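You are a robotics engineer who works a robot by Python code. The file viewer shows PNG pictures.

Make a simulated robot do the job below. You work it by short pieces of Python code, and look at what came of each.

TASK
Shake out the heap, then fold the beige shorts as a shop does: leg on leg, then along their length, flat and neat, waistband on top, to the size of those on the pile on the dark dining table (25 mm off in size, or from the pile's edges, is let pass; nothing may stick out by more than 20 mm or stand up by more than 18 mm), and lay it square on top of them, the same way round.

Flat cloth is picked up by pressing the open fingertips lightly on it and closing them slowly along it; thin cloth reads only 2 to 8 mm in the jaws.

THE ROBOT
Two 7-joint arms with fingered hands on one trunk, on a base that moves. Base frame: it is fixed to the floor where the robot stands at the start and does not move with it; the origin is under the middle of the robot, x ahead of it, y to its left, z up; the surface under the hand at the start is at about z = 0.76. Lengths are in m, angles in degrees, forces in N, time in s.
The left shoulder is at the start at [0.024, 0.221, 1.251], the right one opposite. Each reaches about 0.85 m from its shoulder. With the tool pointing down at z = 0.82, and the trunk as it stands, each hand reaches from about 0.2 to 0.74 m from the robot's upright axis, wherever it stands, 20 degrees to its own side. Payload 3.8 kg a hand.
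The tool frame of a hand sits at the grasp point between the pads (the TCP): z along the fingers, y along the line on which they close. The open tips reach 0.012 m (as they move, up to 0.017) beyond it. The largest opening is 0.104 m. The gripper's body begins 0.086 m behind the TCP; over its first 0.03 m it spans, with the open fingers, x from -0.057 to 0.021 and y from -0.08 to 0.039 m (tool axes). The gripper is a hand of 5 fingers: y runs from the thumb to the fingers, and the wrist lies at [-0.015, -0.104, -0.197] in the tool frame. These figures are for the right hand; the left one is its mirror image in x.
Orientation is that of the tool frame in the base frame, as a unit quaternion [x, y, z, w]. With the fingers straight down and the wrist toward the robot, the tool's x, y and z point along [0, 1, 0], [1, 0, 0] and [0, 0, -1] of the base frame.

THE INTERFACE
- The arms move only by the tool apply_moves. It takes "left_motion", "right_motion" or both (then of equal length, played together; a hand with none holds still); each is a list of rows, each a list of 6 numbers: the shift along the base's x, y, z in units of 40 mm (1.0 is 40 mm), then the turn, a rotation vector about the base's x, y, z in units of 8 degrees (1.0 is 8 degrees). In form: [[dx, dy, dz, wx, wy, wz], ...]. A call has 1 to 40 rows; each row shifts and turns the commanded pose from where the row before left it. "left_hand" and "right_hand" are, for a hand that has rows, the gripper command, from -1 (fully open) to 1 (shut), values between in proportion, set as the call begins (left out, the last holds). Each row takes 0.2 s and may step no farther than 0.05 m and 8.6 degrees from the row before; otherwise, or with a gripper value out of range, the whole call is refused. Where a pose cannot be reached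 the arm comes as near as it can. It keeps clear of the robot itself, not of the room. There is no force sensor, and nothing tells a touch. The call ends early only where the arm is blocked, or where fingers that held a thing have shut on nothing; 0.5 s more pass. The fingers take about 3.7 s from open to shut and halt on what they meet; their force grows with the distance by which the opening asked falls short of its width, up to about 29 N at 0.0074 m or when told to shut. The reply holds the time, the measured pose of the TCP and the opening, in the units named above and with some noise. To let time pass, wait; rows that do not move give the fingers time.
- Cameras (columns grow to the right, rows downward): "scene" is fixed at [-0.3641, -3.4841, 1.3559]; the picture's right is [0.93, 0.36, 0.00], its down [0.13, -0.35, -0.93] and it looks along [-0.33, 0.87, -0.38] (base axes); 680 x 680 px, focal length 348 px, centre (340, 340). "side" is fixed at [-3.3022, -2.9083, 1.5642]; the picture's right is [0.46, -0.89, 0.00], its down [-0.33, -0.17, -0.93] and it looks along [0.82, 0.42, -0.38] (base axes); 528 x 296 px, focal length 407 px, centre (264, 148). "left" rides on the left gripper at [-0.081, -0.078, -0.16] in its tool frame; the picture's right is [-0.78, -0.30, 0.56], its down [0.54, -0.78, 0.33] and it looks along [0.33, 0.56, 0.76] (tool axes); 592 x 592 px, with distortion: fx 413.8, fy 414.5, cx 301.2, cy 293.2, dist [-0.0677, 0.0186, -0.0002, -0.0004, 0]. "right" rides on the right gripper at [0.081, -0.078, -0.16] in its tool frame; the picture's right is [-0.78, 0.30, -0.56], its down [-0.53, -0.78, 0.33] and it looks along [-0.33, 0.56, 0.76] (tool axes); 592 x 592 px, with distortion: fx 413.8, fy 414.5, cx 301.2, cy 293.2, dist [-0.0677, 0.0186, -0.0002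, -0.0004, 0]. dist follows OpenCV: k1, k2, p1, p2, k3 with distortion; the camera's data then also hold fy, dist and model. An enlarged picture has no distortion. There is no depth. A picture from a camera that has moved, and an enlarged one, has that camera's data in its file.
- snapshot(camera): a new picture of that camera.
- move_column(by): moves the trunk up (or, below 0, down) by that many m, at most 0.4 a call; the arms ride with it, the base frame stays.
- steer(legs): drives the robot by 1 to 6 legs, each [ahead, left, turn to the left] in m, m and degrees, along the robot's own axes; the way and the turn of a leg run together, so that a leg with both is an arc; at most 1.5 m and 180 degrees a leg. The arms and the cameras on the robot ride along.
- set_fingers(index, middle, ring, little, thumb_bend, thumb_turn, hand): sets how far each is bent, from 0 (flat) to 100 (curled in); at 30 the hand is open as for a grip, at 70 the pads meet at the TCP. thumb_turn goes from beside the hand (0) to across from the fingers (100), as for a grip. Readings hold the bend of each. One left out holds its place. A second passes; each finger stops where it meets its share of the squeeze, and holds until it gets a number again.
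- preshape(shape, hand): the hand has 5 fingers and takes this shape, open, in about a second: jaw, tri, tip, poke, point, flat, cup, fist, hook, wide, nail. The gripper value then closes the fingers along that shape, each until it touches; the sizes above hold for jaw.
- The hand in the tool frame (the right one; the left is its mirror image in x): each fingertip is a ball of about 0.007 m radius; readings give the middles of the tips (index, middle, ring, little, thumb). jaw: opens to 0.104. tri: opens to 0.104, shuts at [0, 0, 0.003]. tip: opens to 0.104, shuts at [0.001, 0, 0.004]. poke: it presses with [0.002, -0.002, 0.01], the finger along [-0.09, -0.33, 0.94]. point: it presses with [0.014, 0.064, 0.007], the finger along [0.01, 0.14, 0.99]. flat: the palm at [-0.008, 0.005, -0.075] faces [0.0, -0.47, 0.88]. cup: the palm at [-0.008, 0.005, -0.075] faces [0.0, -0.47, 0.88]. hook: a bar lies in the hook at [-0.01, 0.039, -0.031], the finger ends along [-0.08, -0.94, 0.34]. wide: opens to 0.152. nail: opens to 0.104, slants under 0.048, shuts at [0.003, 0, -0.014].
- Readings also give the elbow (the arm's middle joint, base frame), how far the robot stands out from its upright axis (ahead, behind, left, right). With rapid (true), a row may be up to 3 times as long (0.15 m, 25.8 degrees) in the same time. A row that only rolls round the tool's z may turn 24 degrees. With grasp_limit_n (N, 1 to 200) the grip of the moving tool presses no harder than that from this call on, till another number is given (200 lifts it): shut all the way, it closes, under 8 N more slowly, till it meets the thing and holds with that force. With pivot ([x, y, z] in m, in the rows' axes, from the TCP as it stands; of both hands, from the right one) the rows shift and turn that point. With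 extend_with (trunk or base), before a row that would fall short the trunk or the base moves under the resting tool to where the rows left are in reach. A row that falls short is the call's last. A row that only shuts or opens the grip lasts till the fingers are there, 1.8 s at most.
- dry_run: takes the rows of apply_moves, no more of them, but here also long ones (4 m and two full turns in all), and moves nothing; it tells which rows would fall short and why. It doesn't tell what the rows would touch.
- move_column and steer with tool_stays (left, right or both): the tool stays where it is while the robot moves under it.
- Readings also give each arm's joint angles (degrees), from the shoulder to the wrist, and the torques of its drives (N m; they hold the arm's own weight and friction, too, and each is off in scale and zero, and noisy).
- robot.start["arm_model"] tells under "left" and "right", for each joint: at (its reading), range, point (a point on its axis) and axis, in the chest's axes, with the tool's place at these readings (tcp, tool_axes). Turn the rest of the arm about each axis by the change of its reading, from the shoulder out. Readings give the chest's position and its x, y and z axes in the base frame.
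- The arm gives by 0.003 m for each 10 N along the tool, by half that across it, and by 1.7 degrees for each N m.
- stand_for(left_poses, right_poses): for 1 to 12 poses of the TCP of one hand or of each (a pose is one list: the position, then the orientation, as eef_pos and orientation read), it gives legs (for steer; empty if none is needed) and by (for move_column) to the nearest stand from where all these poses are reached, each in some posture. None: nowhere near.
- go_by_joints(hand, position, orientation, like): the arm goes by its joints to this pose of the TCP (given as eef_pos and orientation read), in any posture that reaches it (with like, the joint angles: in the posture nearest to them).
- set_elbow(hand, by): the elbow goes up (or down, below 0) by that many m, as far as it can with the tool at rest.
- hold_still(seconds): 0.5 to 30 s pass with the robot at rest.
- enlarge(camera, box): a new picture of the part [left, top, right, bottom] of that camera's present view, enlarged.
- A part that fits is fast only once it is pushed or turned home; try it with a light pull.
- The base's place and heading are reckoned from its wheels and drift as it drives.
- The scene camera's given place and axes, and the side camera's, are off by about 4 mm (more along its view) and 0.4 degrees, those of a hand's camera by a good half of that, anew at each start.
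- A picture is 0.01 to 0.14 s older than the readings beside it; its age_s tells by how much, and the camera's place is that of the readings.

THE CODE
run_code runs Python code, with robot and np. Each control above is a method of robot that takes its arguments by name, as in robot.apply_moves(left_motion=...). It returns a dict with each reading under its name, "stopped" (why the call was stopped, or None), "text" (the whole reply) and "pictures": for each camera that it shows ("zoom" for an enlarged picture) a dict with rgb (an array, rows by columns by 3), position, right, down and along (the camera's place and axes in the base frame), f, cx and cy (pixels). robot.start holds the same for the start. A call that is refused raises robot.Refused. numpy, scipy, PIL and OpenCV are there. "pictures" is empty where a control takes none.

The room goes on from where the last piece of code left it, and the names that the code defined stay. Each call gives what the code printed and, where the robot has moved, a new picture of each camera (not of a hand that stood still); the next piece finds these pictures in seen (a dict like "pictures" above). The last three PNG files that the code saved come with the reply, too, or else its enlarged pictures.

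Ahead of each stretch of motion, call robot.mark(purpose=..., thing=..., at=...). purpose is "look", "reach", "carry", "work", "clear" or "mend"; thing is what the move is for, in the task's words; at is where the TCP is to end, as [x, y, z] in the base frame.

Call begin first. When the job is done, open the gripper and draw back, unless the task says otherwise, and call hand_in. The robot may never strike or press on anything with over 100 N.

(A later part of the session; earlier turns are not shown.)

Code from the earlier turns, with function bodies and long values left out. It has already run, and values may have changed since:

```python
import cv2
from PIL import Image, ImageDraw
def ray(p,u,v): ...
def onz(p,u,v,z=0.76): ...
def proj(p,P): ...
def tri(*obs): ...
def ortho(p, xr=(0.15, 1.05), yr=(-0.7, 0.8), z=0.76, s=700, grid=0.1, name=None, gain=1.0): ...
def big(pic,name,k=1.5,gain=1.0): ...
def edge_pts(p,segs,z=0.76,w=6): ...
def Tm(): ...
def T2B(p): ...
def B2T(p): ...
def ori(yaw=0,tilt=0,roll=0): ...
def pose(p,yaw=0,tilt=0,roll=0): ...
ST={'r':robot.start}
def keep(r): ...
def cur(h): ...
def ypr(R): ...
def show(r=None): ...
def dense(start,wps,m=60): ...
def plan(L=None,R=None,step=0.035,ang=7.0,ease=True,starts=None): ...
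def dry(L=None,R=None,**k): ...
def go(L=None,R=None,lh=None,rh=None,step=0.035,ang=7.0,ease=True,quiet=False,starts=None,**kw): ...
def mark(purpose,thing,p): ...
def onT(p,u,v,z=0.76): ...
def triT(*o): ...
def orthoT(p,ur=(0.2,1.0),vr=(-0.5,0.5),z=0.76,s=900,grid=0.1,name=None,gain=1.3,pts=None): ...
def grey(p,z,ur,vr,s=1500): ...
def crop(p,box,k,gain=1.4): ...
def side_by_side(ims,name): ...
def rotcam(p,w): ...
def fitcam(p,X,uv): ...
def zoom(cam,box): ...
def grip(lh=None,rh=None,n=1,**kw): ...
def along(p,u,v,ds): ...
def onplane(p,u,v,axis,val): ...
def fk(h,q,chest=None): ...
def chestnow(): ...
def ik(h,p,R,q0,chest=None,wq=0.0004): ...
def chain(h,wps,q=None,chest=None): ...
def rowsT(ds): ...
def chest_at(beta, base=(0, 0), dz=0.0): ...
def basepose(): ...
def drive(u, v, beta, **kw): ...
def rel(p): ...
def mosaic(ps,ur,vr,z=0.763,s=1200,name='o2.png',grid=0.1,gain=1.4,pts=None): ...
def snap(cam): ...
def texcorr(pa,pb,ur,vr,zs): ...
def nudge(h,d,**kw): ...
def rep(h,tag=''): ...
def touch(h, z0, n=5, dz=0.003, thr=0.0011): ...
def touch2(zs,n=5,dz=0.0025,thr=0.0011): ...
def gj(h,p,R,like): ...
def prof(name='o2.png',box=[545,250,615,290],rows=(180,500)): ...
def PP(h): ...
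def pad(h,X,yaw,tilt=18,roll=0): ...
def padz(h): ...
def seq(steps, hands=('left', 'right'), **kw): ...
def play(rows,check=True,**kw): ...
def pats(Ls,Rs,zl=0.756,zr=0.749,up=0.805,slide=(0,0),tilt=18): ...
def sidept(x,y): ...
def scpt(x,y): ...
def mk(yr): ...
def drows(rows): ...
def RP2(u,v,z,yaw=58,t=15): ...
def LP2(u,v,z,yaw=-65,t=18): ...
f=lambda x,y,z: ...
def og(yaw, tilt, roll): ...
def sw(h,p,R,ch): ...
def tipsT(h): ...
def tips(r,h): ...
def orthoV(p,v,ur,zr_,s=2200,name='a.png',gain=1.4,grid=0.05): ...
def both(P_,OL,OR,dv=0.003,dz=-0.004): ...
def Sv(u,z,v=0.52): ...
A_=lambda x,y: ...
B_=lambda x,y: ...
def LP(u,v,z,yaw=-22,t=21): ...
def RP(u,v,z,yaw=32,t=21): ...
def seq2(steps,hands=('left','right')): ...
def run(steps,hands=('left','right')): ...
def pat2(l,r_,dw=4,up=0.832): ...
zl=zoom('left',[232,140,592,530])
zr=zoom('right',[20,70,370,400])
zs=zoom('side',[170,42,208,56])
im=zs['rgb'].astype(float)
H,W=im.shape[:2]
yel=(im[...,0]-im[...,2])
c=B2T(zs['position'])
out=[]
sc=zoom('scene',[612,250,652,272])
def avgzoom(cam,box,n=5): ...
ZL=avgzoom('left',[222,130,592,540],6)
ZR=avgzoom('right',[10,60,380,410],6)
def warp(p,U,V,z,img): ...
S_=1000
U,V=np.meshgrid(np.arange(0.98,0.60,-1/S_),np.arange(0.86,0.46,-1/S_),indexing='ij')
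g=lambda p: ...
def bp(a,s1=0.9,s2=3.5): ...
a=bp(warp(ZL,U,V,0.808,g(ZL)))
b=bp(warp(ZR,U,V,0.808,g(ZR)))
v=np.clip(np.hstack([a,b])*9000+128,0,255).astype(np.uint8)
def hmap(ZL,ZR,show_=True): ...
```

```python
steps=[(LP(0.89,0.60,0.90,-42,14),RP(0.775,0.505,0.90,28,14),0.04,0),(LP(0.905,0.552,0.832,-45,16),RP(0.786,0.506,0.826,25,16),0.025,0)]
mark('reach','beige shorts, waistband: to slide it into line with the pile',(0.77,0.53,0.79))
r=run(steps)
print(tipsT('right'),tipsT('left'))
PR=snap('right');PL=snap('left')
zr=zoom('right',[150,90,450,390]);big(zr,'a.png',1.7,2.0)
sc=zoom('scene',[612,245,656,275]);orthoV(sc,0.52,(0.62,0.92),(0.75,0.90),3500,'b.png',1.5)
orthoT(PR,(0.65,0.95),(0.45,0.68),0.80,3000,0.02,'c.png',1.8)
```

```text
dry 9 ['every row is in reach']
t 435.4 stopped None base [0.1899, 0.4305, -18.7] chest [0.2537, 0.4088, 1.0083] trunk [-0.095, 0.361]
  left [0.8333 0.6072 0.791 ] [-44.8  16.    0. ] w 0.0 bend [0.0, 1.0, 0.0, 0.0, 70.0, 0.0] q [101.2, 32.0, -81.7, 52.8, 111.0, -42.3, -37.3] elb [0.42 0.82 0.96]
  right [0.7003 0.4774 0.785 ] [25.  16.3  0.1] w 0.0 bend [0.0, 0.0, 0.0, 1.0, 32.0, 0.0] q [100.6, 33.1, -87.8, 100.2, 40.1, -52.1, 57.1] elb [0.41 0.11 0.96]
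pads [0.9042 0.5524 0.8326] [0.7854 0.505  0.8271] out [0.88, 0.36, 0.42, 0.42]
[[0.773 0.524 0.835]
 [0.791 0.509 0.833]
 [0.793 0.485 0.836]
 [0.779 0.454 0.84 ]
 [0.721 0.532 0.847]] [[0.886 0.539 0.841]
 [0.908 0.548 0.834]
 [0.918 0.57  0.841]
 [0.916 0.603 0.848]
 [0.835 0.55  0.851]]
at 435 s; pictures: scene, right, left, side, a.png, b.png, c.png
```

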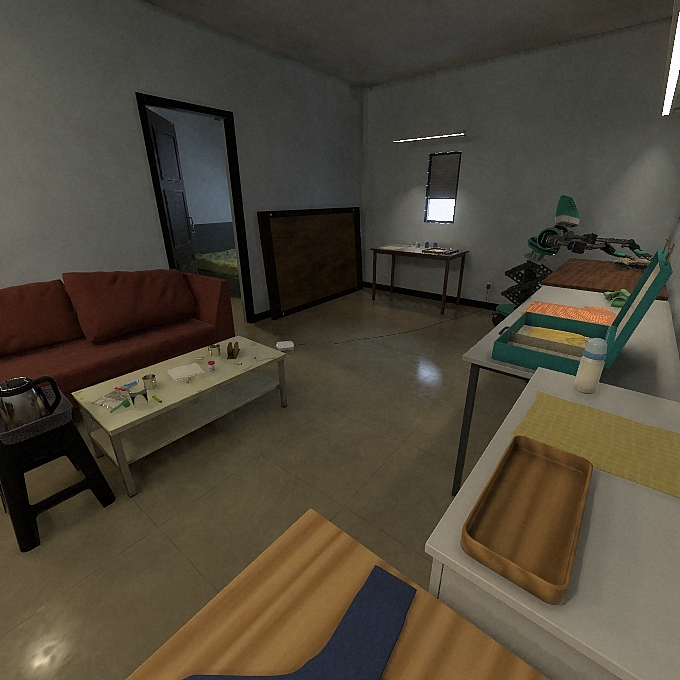

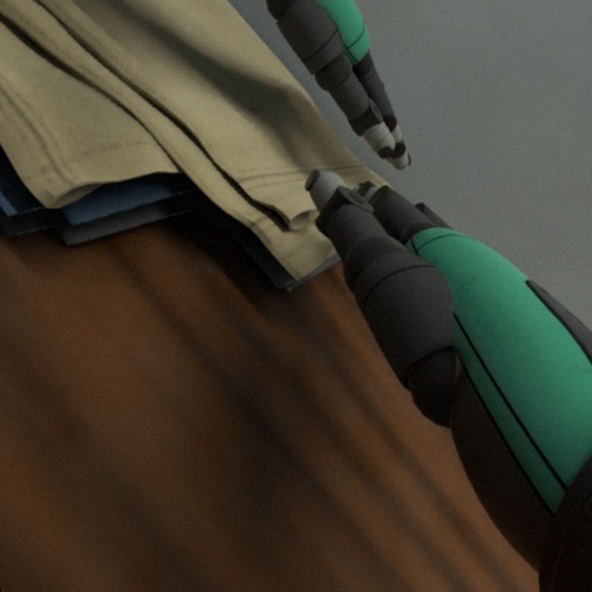

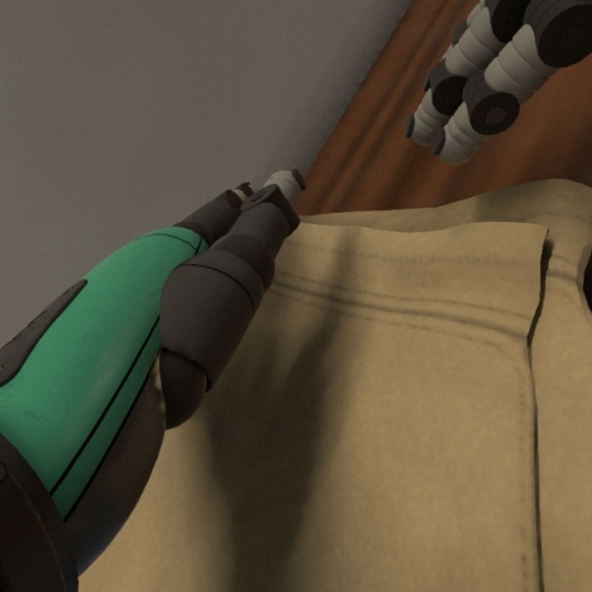

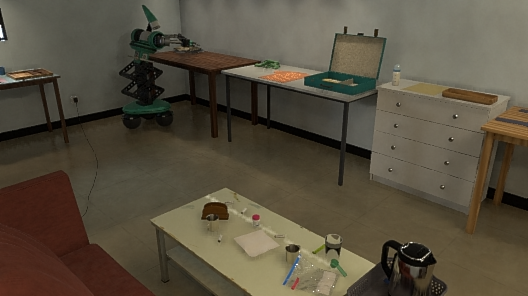

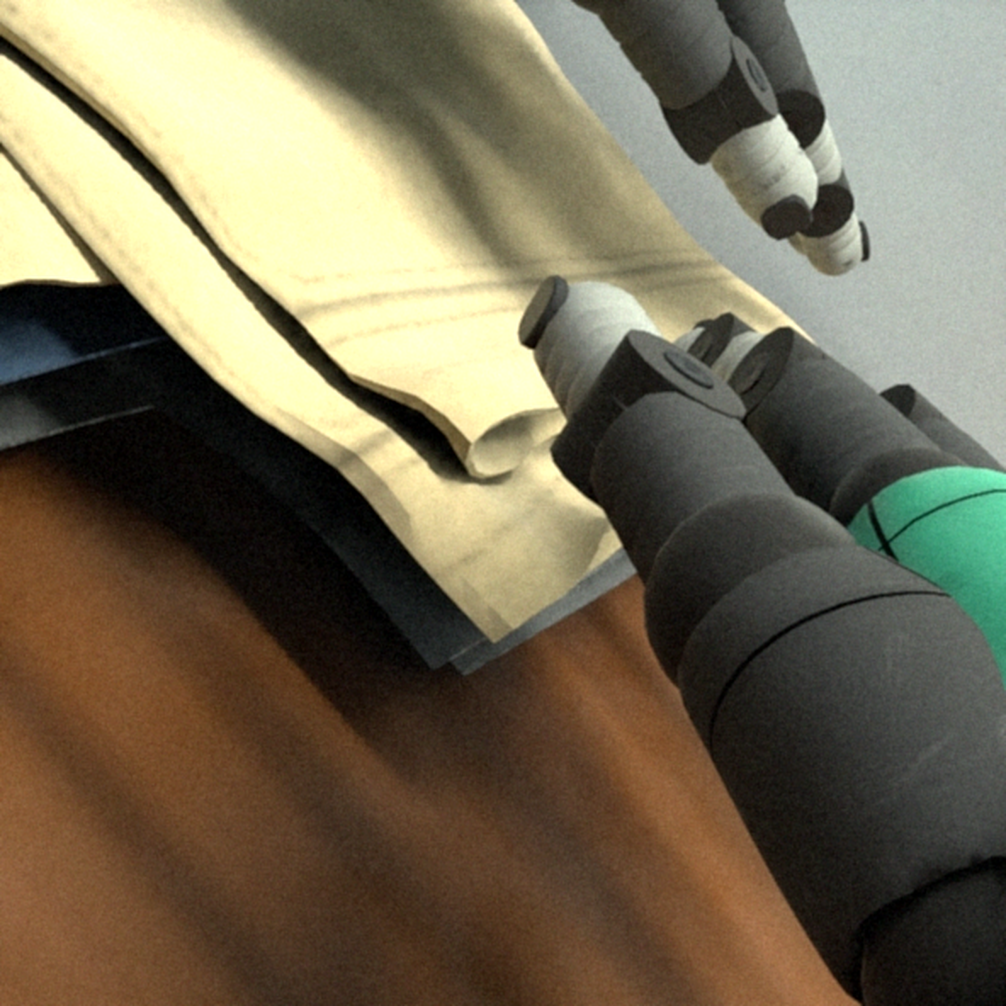

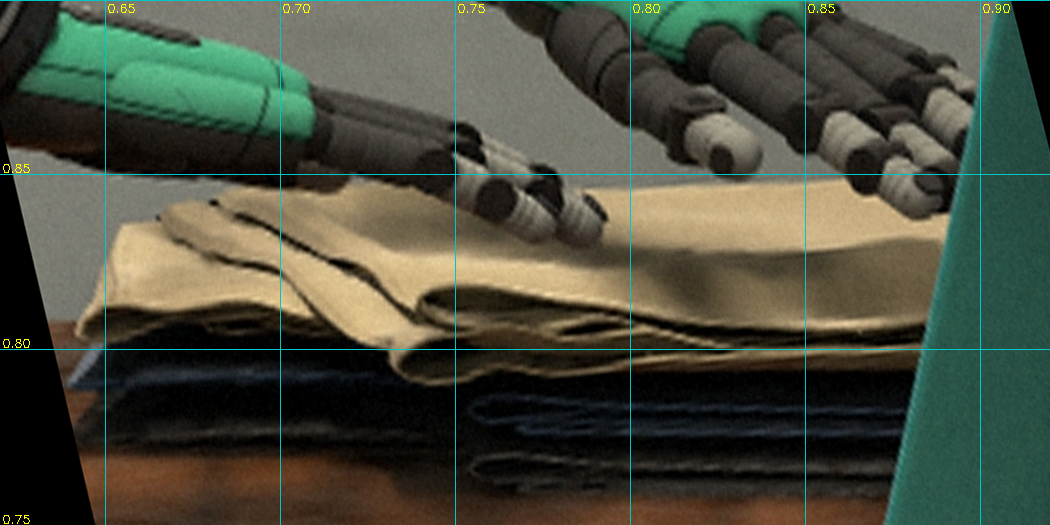

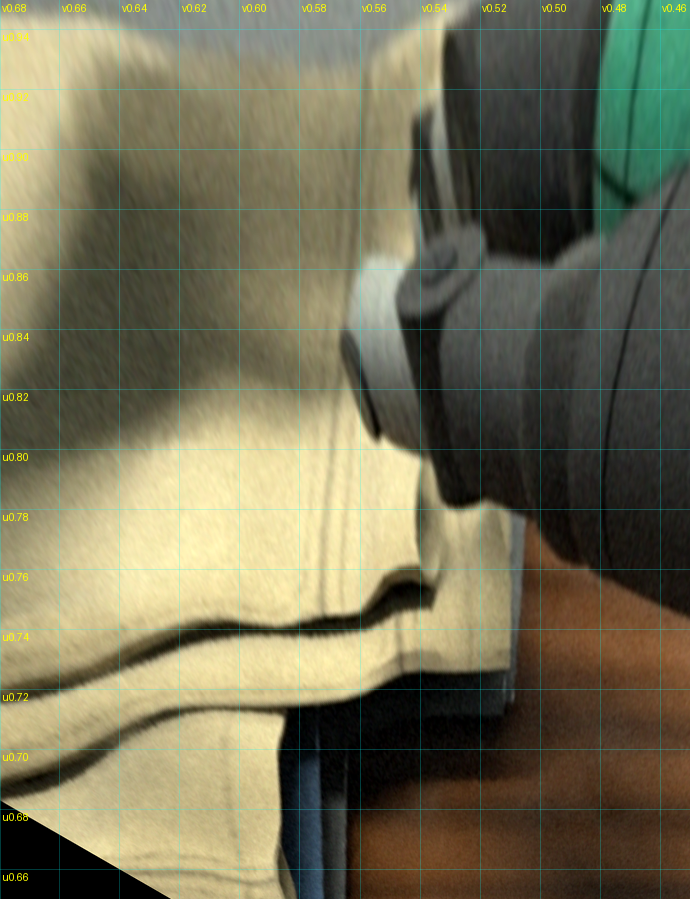

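```python
steps=[(LP(0.905,0.552,0.806,-45,16),RP(0.786,0.506,0.80,25,16),0.015,0),(LP(0.905,0.552,0.789,-45,16),RP(0.786,0.506,0.782,25,16),0.009,1),
       (LP(0.917,0.553,0.789,-45,16),RP(0.798,0.510,0.782,25,16),0.004,2),
       (LP(0.917,0.553,0.835,-45,16),RP(0.798,0.510,0.83,25,16),0.016,0),
       (LP(0.85,0.68,0.90,-42,12),RP(0.77,0.50,0.90,30,12),0.04,0)]
mark('work','beige shorts, waistband: slide it into line with the pile',(0.78,0.53,0.75))
r=run(steps)
PR=snap('right');PL=snap('left')
sc=zoom('scene',[612,245,656,275]);orthoV(sc,0.52,(0.62,0.92),(0.75,0.90),3500,'a.png',1.5)
zs=zoom('side',[170,39,208,60]);big(zs,'b.png',2,1.5)
mosaic([PL,PR],(0.6,1.0),(0.47,0.87),0.80,2500,'c.png',0.02,1.5)
```

```text
dry 19 ['every row is in reach']
t 439.8 stopped None base [0.1899, 0.4305, -18.7] chest [0.2549, 0.4084, 1.007] trunk [-0.095, 0.361]
  left [0.7741 0.7327 0.864 ] [-42.   11.9  -0.1] w 0.0 bend [1.0, 0.0, 0.0, 0.0, 70.0, 0.0] q [109.2, 53.2, -82.1, 69.0, 111.3, -53.7, -32.5] elb [0.36 0.9  1.  ]
  right [0.6849 0.4622 0.8652] [29.9 12.1 -0.1] w 0.096 bend [1.0, 0.0, 0.0, 1.0, 32.0, 0.0] q [109.7, 36.2, -83.3, 101.9, 60.2, -57.6, 42.9] elb [0.4  0.09 1.  ]
pads [0.8496 0.6794 0.8991] [0.7698 0.4984 0.9007] out [0.82, 0.36, 0.5, 0.44]
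at 440 s; pictures: scene, right, left, side, a.png, b.png, c.png
```

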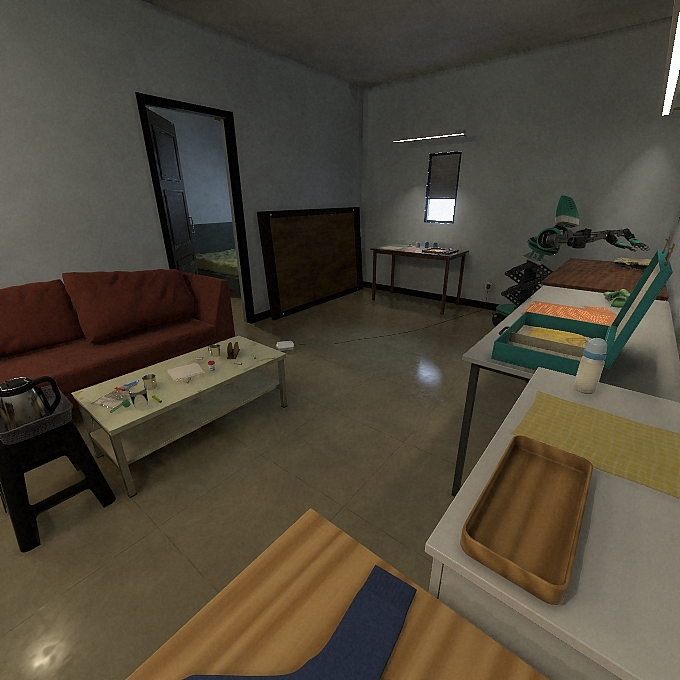

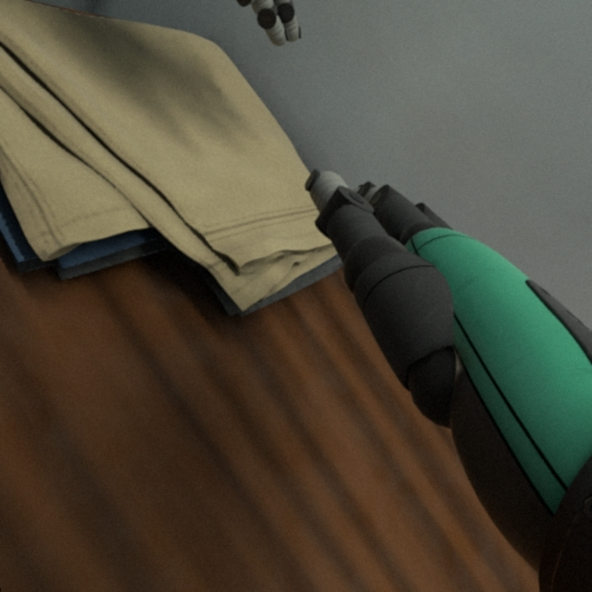

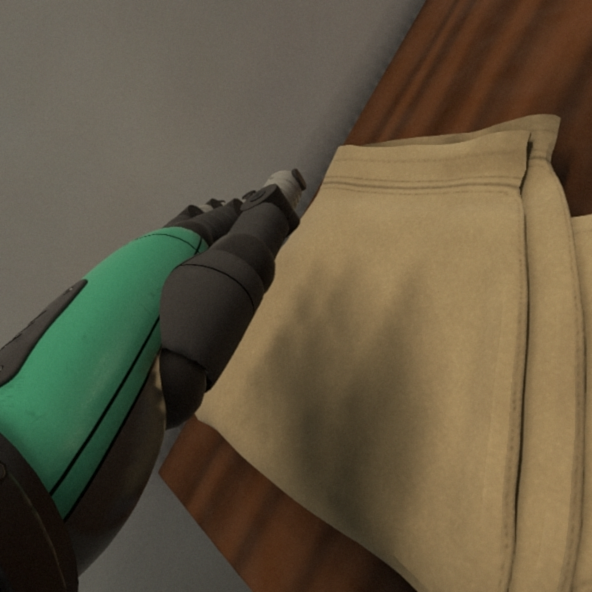

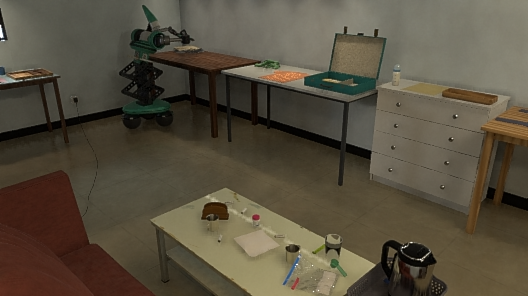

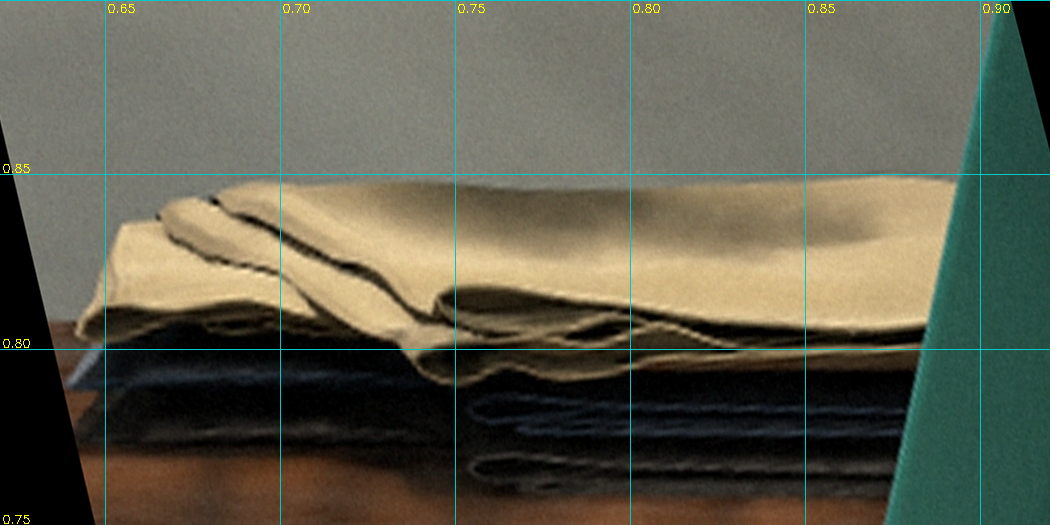

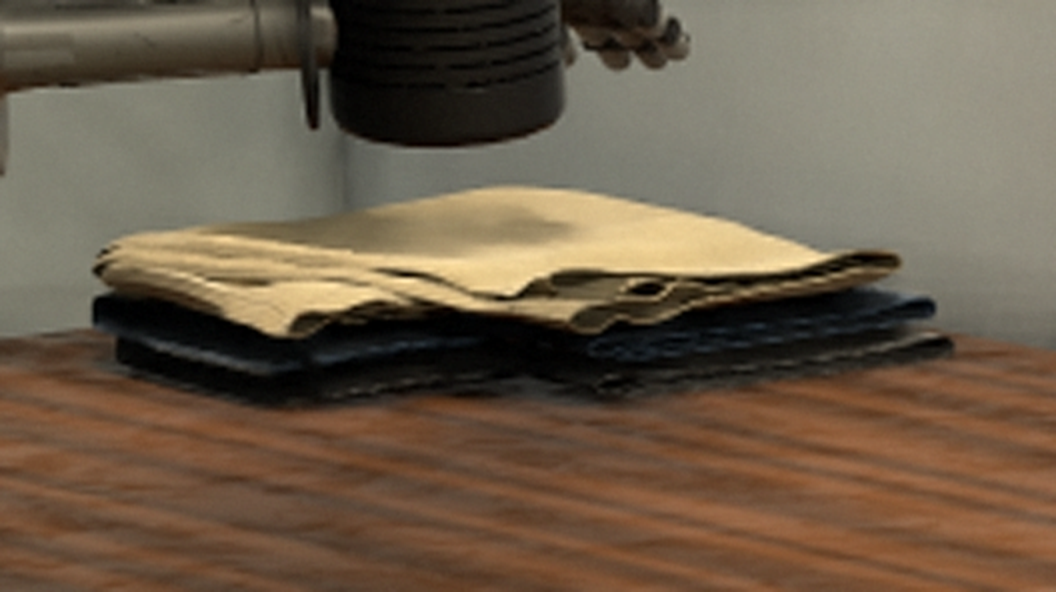

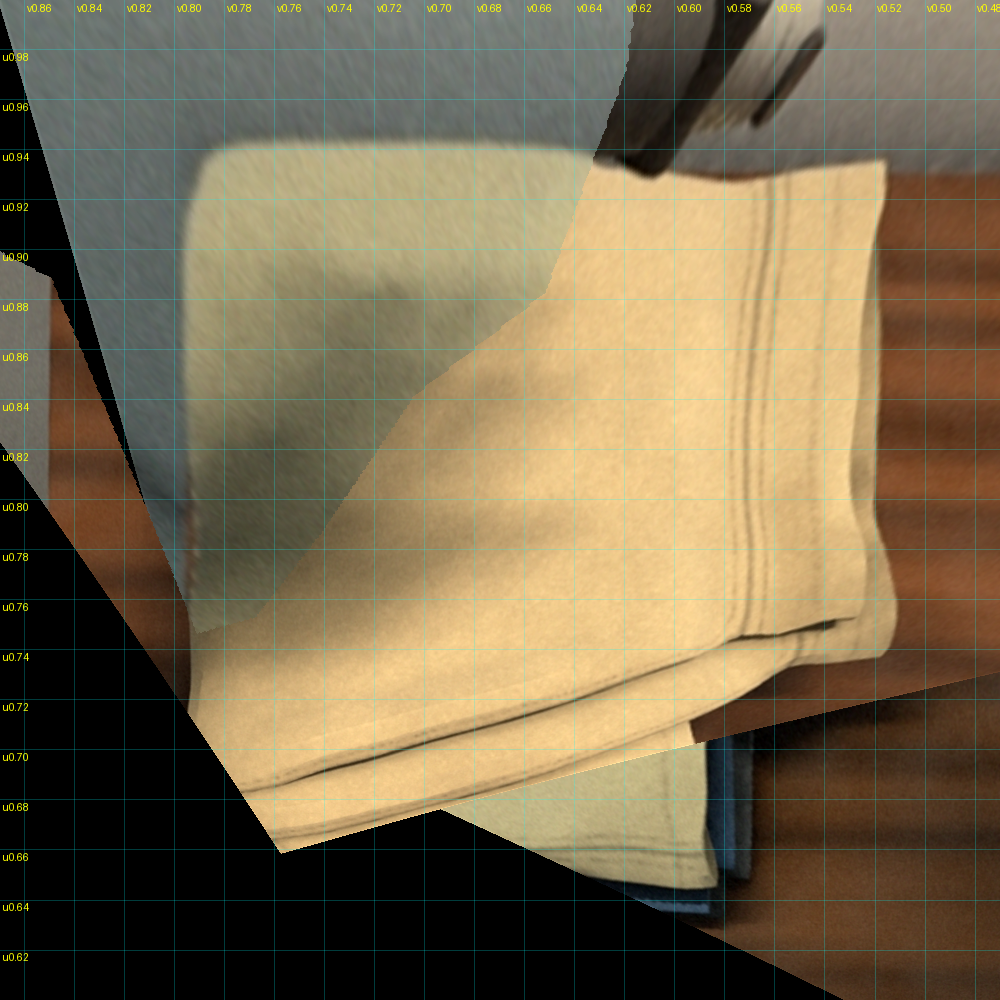

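```python
steps=[(((0.745,0.75,1.01),ori(-38,0,0)),((0.64,0.50,1.01),ori(34,0,0)),0.035,0)]
mark('clear','beige shorts on the pile: draw back',(0.69,0.62,1.01))
r=run(steps)
ZL=avgzoom('left',[222,110,592,520],5);ZR=avgzoom('right',[10,40,380,390],5)
hmap(ZL,ZR)
for p in (ZL,ZR): p['rgb']=p['rgb'].astype(np.uint8)
orthoT(ZL,(0.62,0.98),(0.48,0.84),0.80,2600,0.02,'a.png',1.5)
orthoT(ZR,(0.62,0.98),(0.48,0.84),0.795,2600,0.02,'b.png',1.7)
zs=zoom('side',[170,39,208,60]);big(zs,'c.png',2,1.5)
```

```text
dry 5 ['every row is in reach']
t 441.5 stopped None base [0.1899, 0.4305, -18.7] chest [0.2547, 0.4084, 1.0075] trunk [-0.095, 0.361]
  left [0.7443 0.7498 1.0097] [-38.   -0.1  -0.1] w 0.0 bend [1.0, 0.0, 0.0, 0.0, 70.0, 0.0] q [128.6, 44.1, -83.3, 56.4, 105.2, -80.2, -22.3] elb [0.37 0.87 1.07]
  right [0.6398 0.4992 1.0107] [34.2  0.1  0.1] w 0.096 bend [1.0, 0.0, 0.0, 1.0, 32.0, 0.0] q [126.1, 22.3, -75.6, 85.5, 85.1, -79.6, 31.5] elb [0.42 0.16 1.08]
pads [0.8275 0.6987 1.0249] [0.7263 0.5446 1.0263] out [0.8, 0.36, 0.46, 0.38]
0.905 809.4/-7.1(0.5) 807.7/-6.8(0.7) 805.8/-6.7(0.7) 804.8/-6.7(0.7) 805.4/-6.3(0.6) 807.2/-6.1(0.5) 833.4/ 0.3(0.5) 822.3/13.5(0.5)
0.880 809.9/-7.4(0.7) 806.3/-7.0(0.6) 804.3/-6.9(0.8) 804.0/-6.8(0.7) 805.8/-6.6(0.5) 810.3/-6.8(0.7) 809.4/-6.5(0.7) 805.3/-6.4(0.4)
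0.855 806.6/-7.2(0.5) 804.6/-7.1(0.6) 804.0/-6.9(0.6) 803.6/-7.0(0.5) 805.3/-6.7(0.5) 806.9/-6.6(0.6) 806.9/-6.7(0.7) 799.5/-6.3(0.4)
0.830 806.5/-7.4(0.6) 805.6/-7.7(0.6) 805.7/-7.6(0.6) 803.6/-7.3(0.7) 804.4/-7.1(0.6) 805.2/-6.9(0.7) 807.8/-7.0(0.6) 799.9/-6.9(0.6)
0.805 807.9/-7.9(0.5) 806.4/-7.7(0.6) 805.4/-7.5(0.6) 804.4/-7.3(0.7) 804.8/-7.3(0.7) 805.2/-7.2(0.7) 807.9/-7.1(0.7) 801.1/-7.2(0.6)
0.780 808.7/-8.0(0.6) 806.9/-7.9(0.6) 805.4/-7.6(0.7) 804.6/-7.6(0.8) 804.9/-7.3(0.8) 806.1/-7.4(0.7) 808.0/-7.2(0.8) 803.3/-7.5(0.5)
0.755 810.1/-8.2(0.5) 807.1/-7.8(0.6) 805.4/-7.9(0.8) 804.9/-7.6(0.8) 805.7/-7.7(0.8) 807.3/-7.7(0.7) 809.7/-7.6(0.7) 803.1/-7.1(0.6)
0.730 808.7/-8.1(0.5) 806.7/-8.1(0.7) 805.8/-8.2(0.6) 805.6/-8.2(0.4) 807.2/-8.3(0.6) 808.7/-7.7(0.8) 808.9/-7.6(0.8) 794.9/-12.9(0.6)
0.705 809.8/-8.4(0.6) 807.8/-8.3(0.5) 808.8/-7.8(0.8) 813.9/-4.9(0.8) 809.0/-7.7(0.8) 807.1/-8.1(0.8) 806.3/-8.1(0.8) 823.6/ 4.0(0.5)
at 441 s; pictures: scene, right, left, side, a.png, b.png, c.png
```

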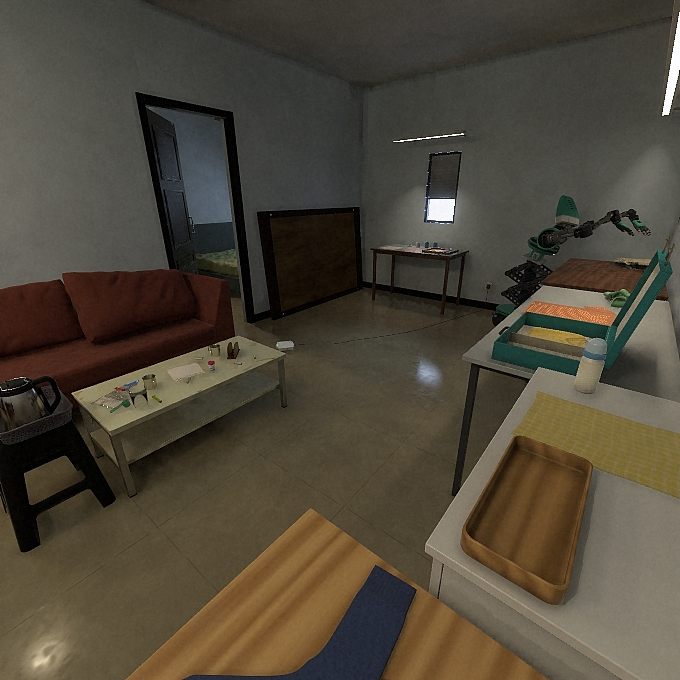

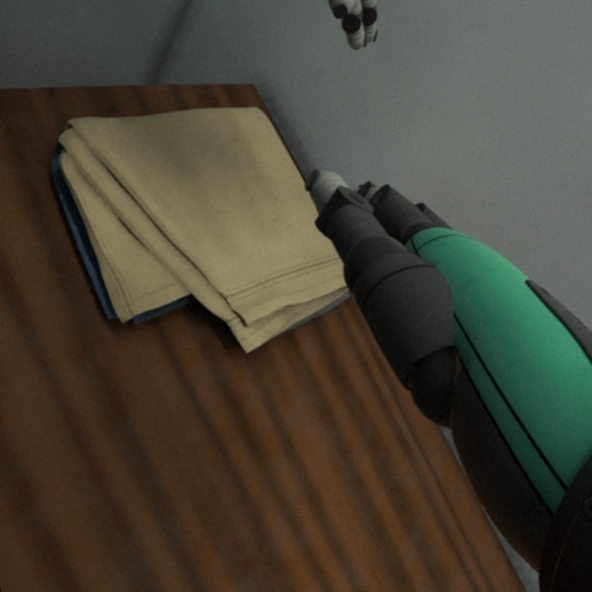

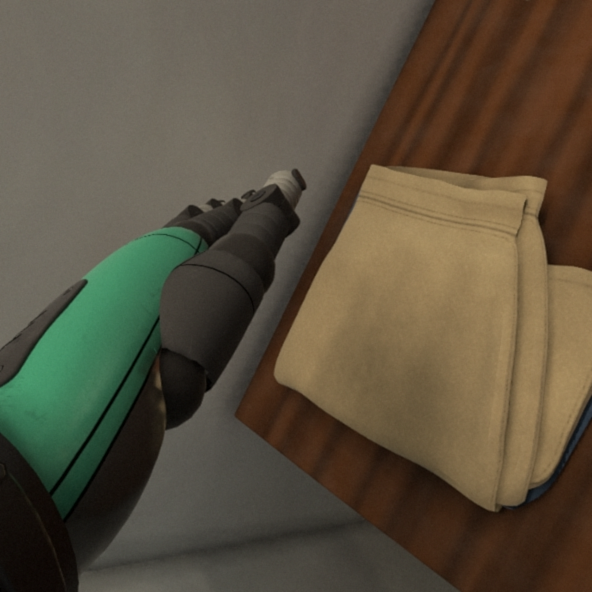

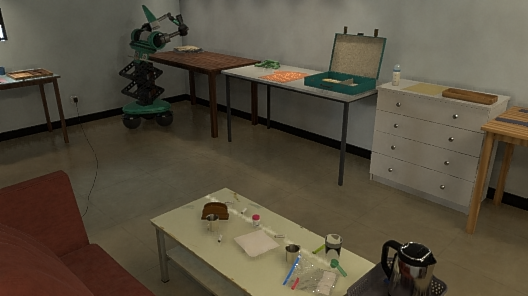

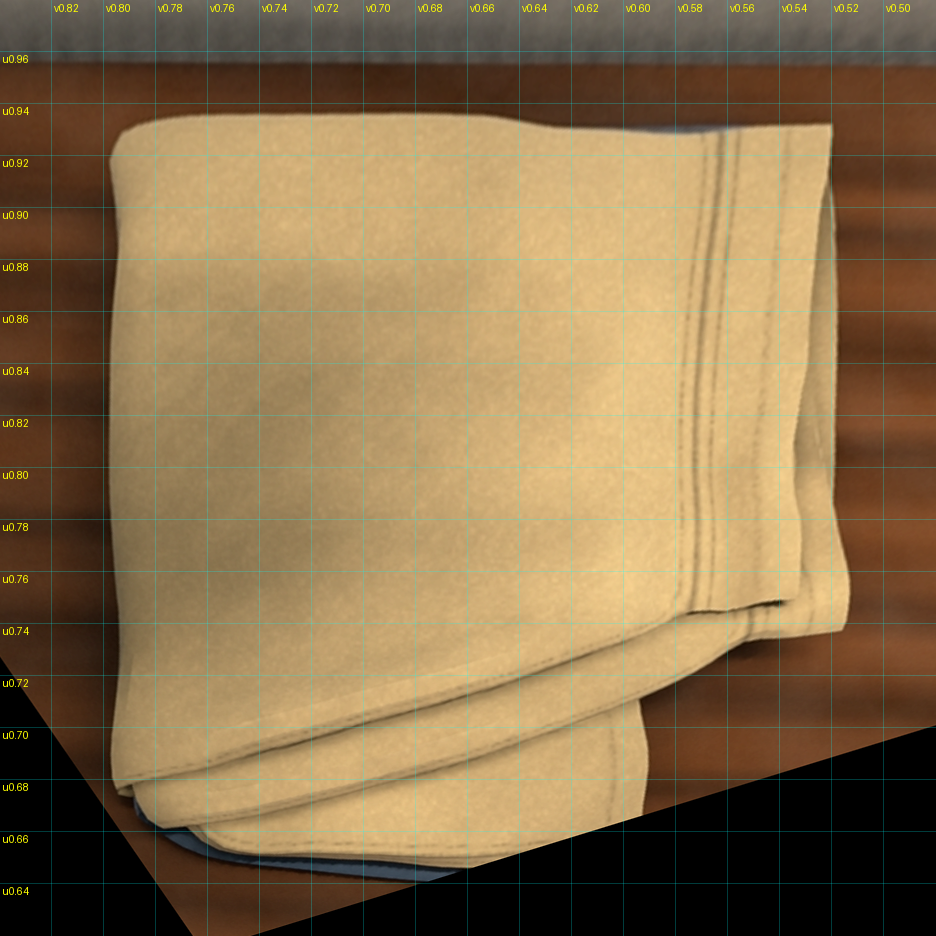

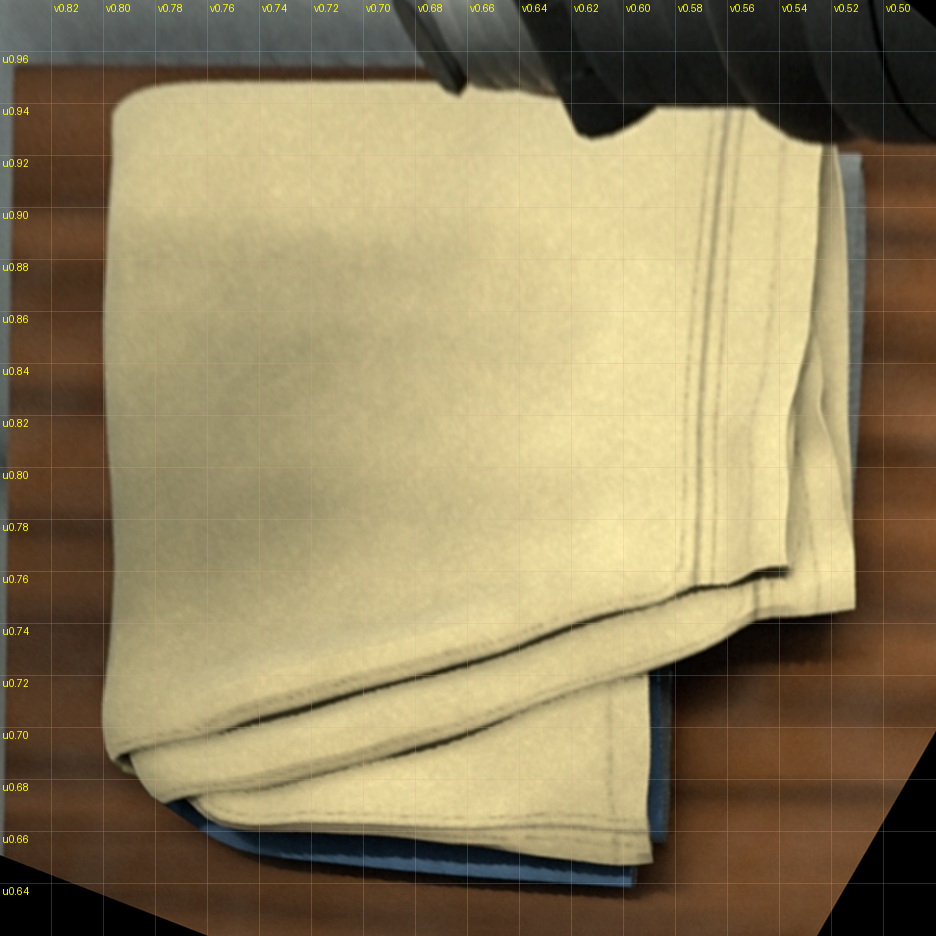

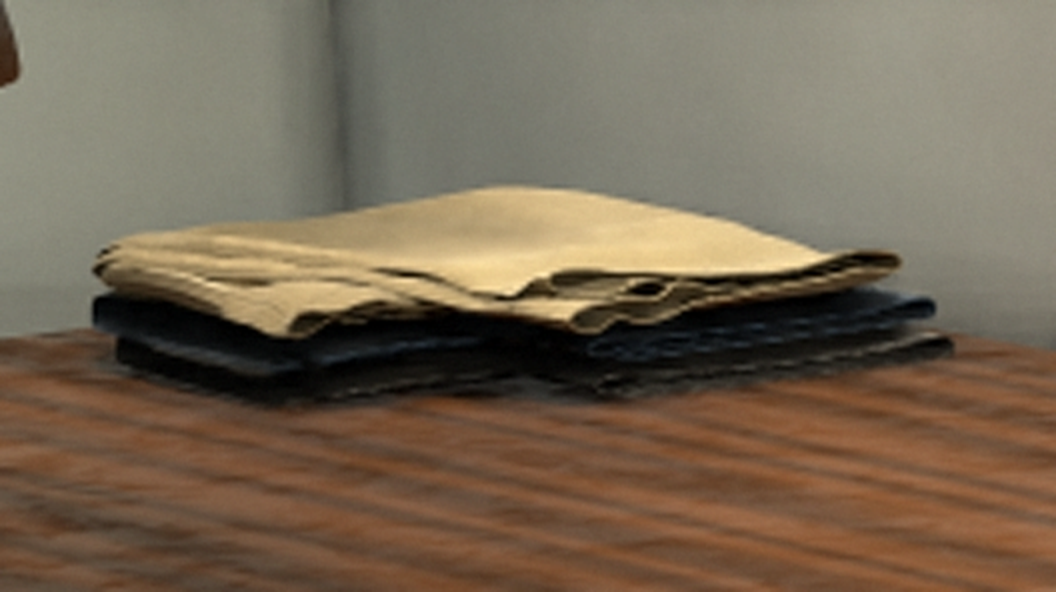

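```python
mark('clear','beige shorts on the pile: draw back',(0.50,0.48,1.0))
Lw=[((0.54,0.64,1.0),ori(-18,8,0))];Rw=[((0.52,0.30,1.0),ori(18,8,0))]
d=dry(Lw,Rw);q,e,ea,pts=ik('left',np.array(Lw[0][0]),Lw[0][1],ST['r']['left_joint angles']);print(pts[3].round(2))
if 'every row' in d['text'] and pts[3][1]<0.99:
    keep(robot.preshape(shape='jaw',hand='left'));keep(robot.preshape(shape='jaw',hand='right'))
    r=go(Lw,Rw,lh=-1,rh=-1);print(r['stands out'])
    zs=zoom('side',[140,20,230,72]);big(zs,'a.png',2,1.5)
    sc=zoom('scene',[606,240,656,275]);orthoV(sc,0.52,(0.58,0.95),(0.73,0.93),3000,'b.png',1.5)
```

```text
dry 8 every row is in reach
left fingertips at the last pose, as now bent (base frame): [[0.776, 0.382, 1.034], [0.799, 0.391, 1.034], [0.806, 0.415, 1.038], [0.799, 0.446, 1.048], [0.727, 0.381, 1.055]]
right fingertips at the last pose, as now bent (base frame): [[0.679, 0.136, 1.037], [0.689, 0.115, 1.035], [0.681, 0.092, 1.038], [0.656, 0.07, 1.046], [0.637, 0.166, 1.055]]
[0.27 0.95 1.05]
t 445.8 stopped None base [0.19, 0.4305, -18.7] chest [0.2544, 0.4087, 1.0079] trunk [-0.095, 0.361]
  left [0.5395 0.6407 0.9995] [-17.8   8.3   0.1] w 0.0987 bend [30.0, 30.0, 30.0, 34.0, 34.0, 97.0] q [139.9, 71.9, -84.9, 129.2, 88.4, -76.4, 43.9] elb [0.26 0.96 1.06]
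  right [0.5199 0.2998 0.9997] [17.8  7.9 -0.1] w 0.0974 bend [30.0, 30.0, 30.0, 32.0, 33.0, 97.0] q [125.0, 70.1, -67.5, 131.6, 87.2, -82.2, 45.8] elb [ 0.27 -0.02  1.04]
[0.56, 0.36, 0.56, 0.56]
at 447 s; pictures: scene, right, left, side, a.png, b.png
```

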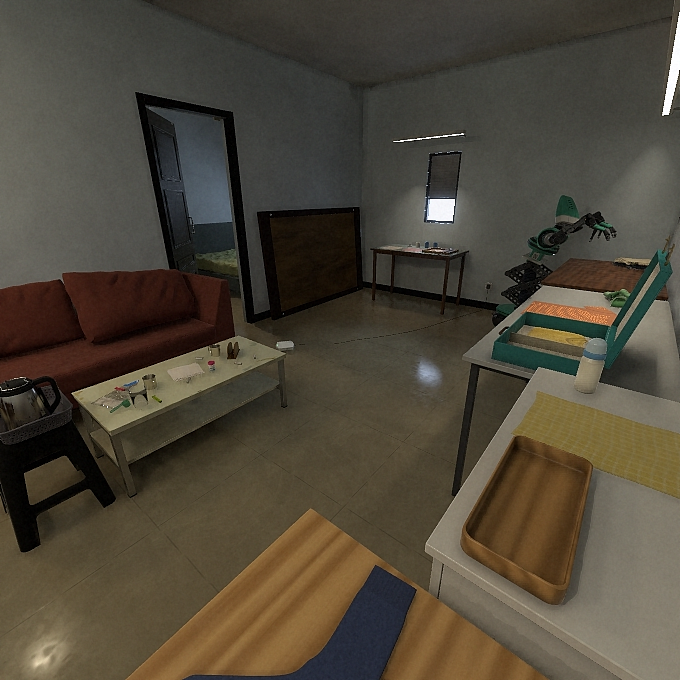

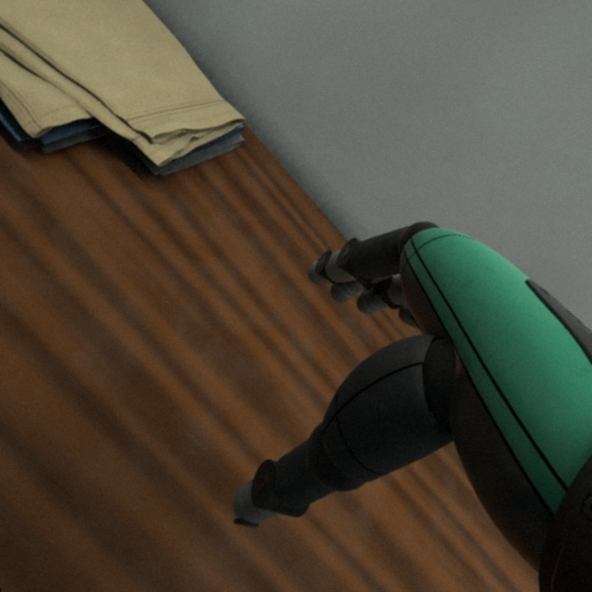

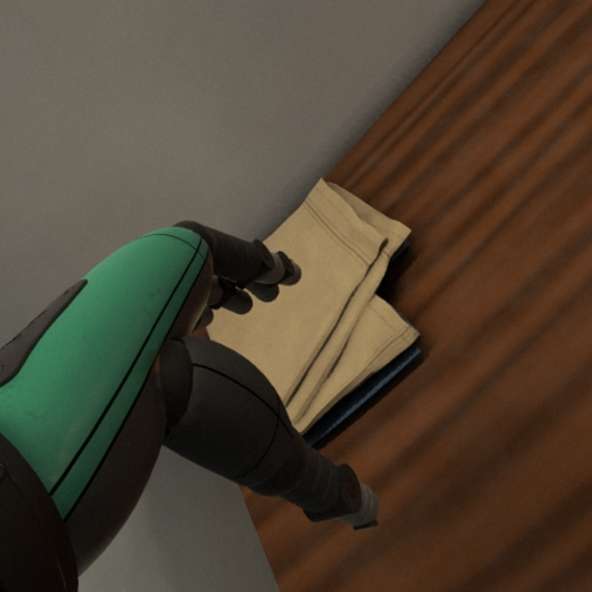

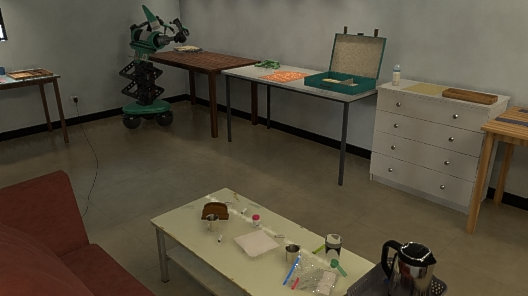

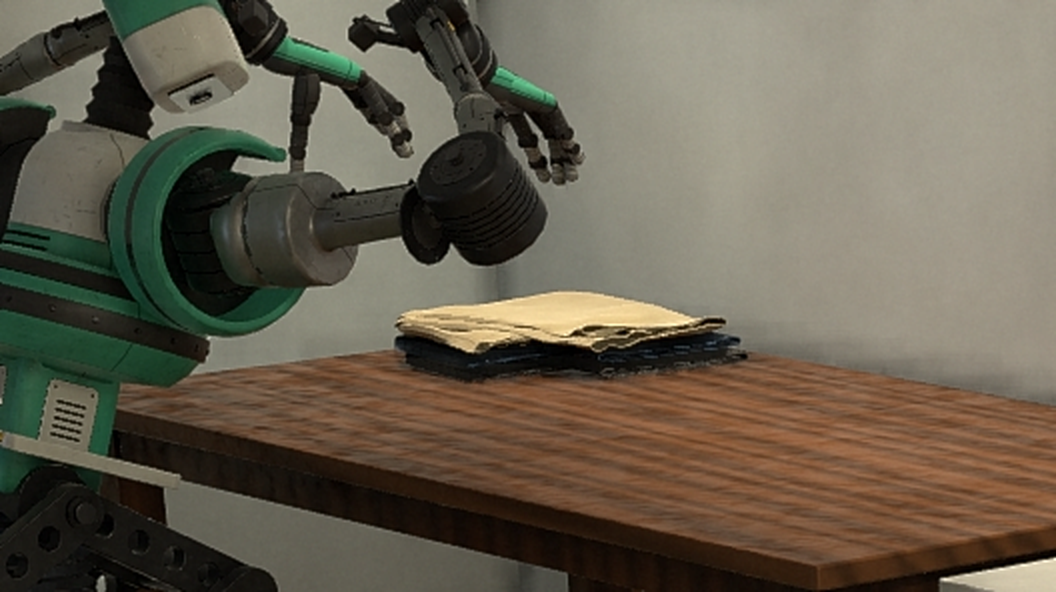

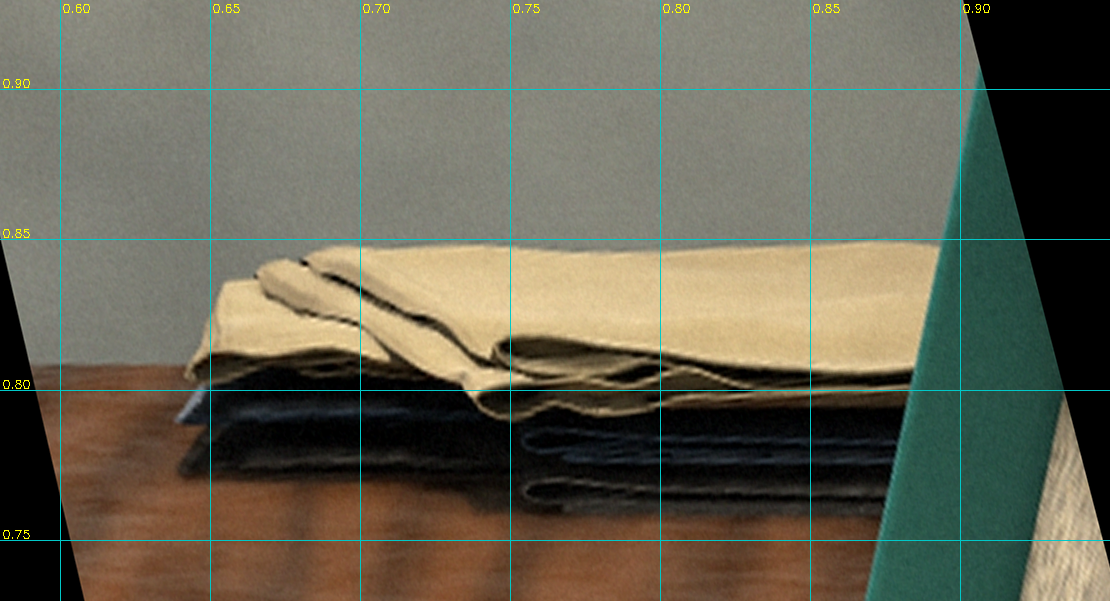

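Request:
hand_in()

```text
Handed in.
```

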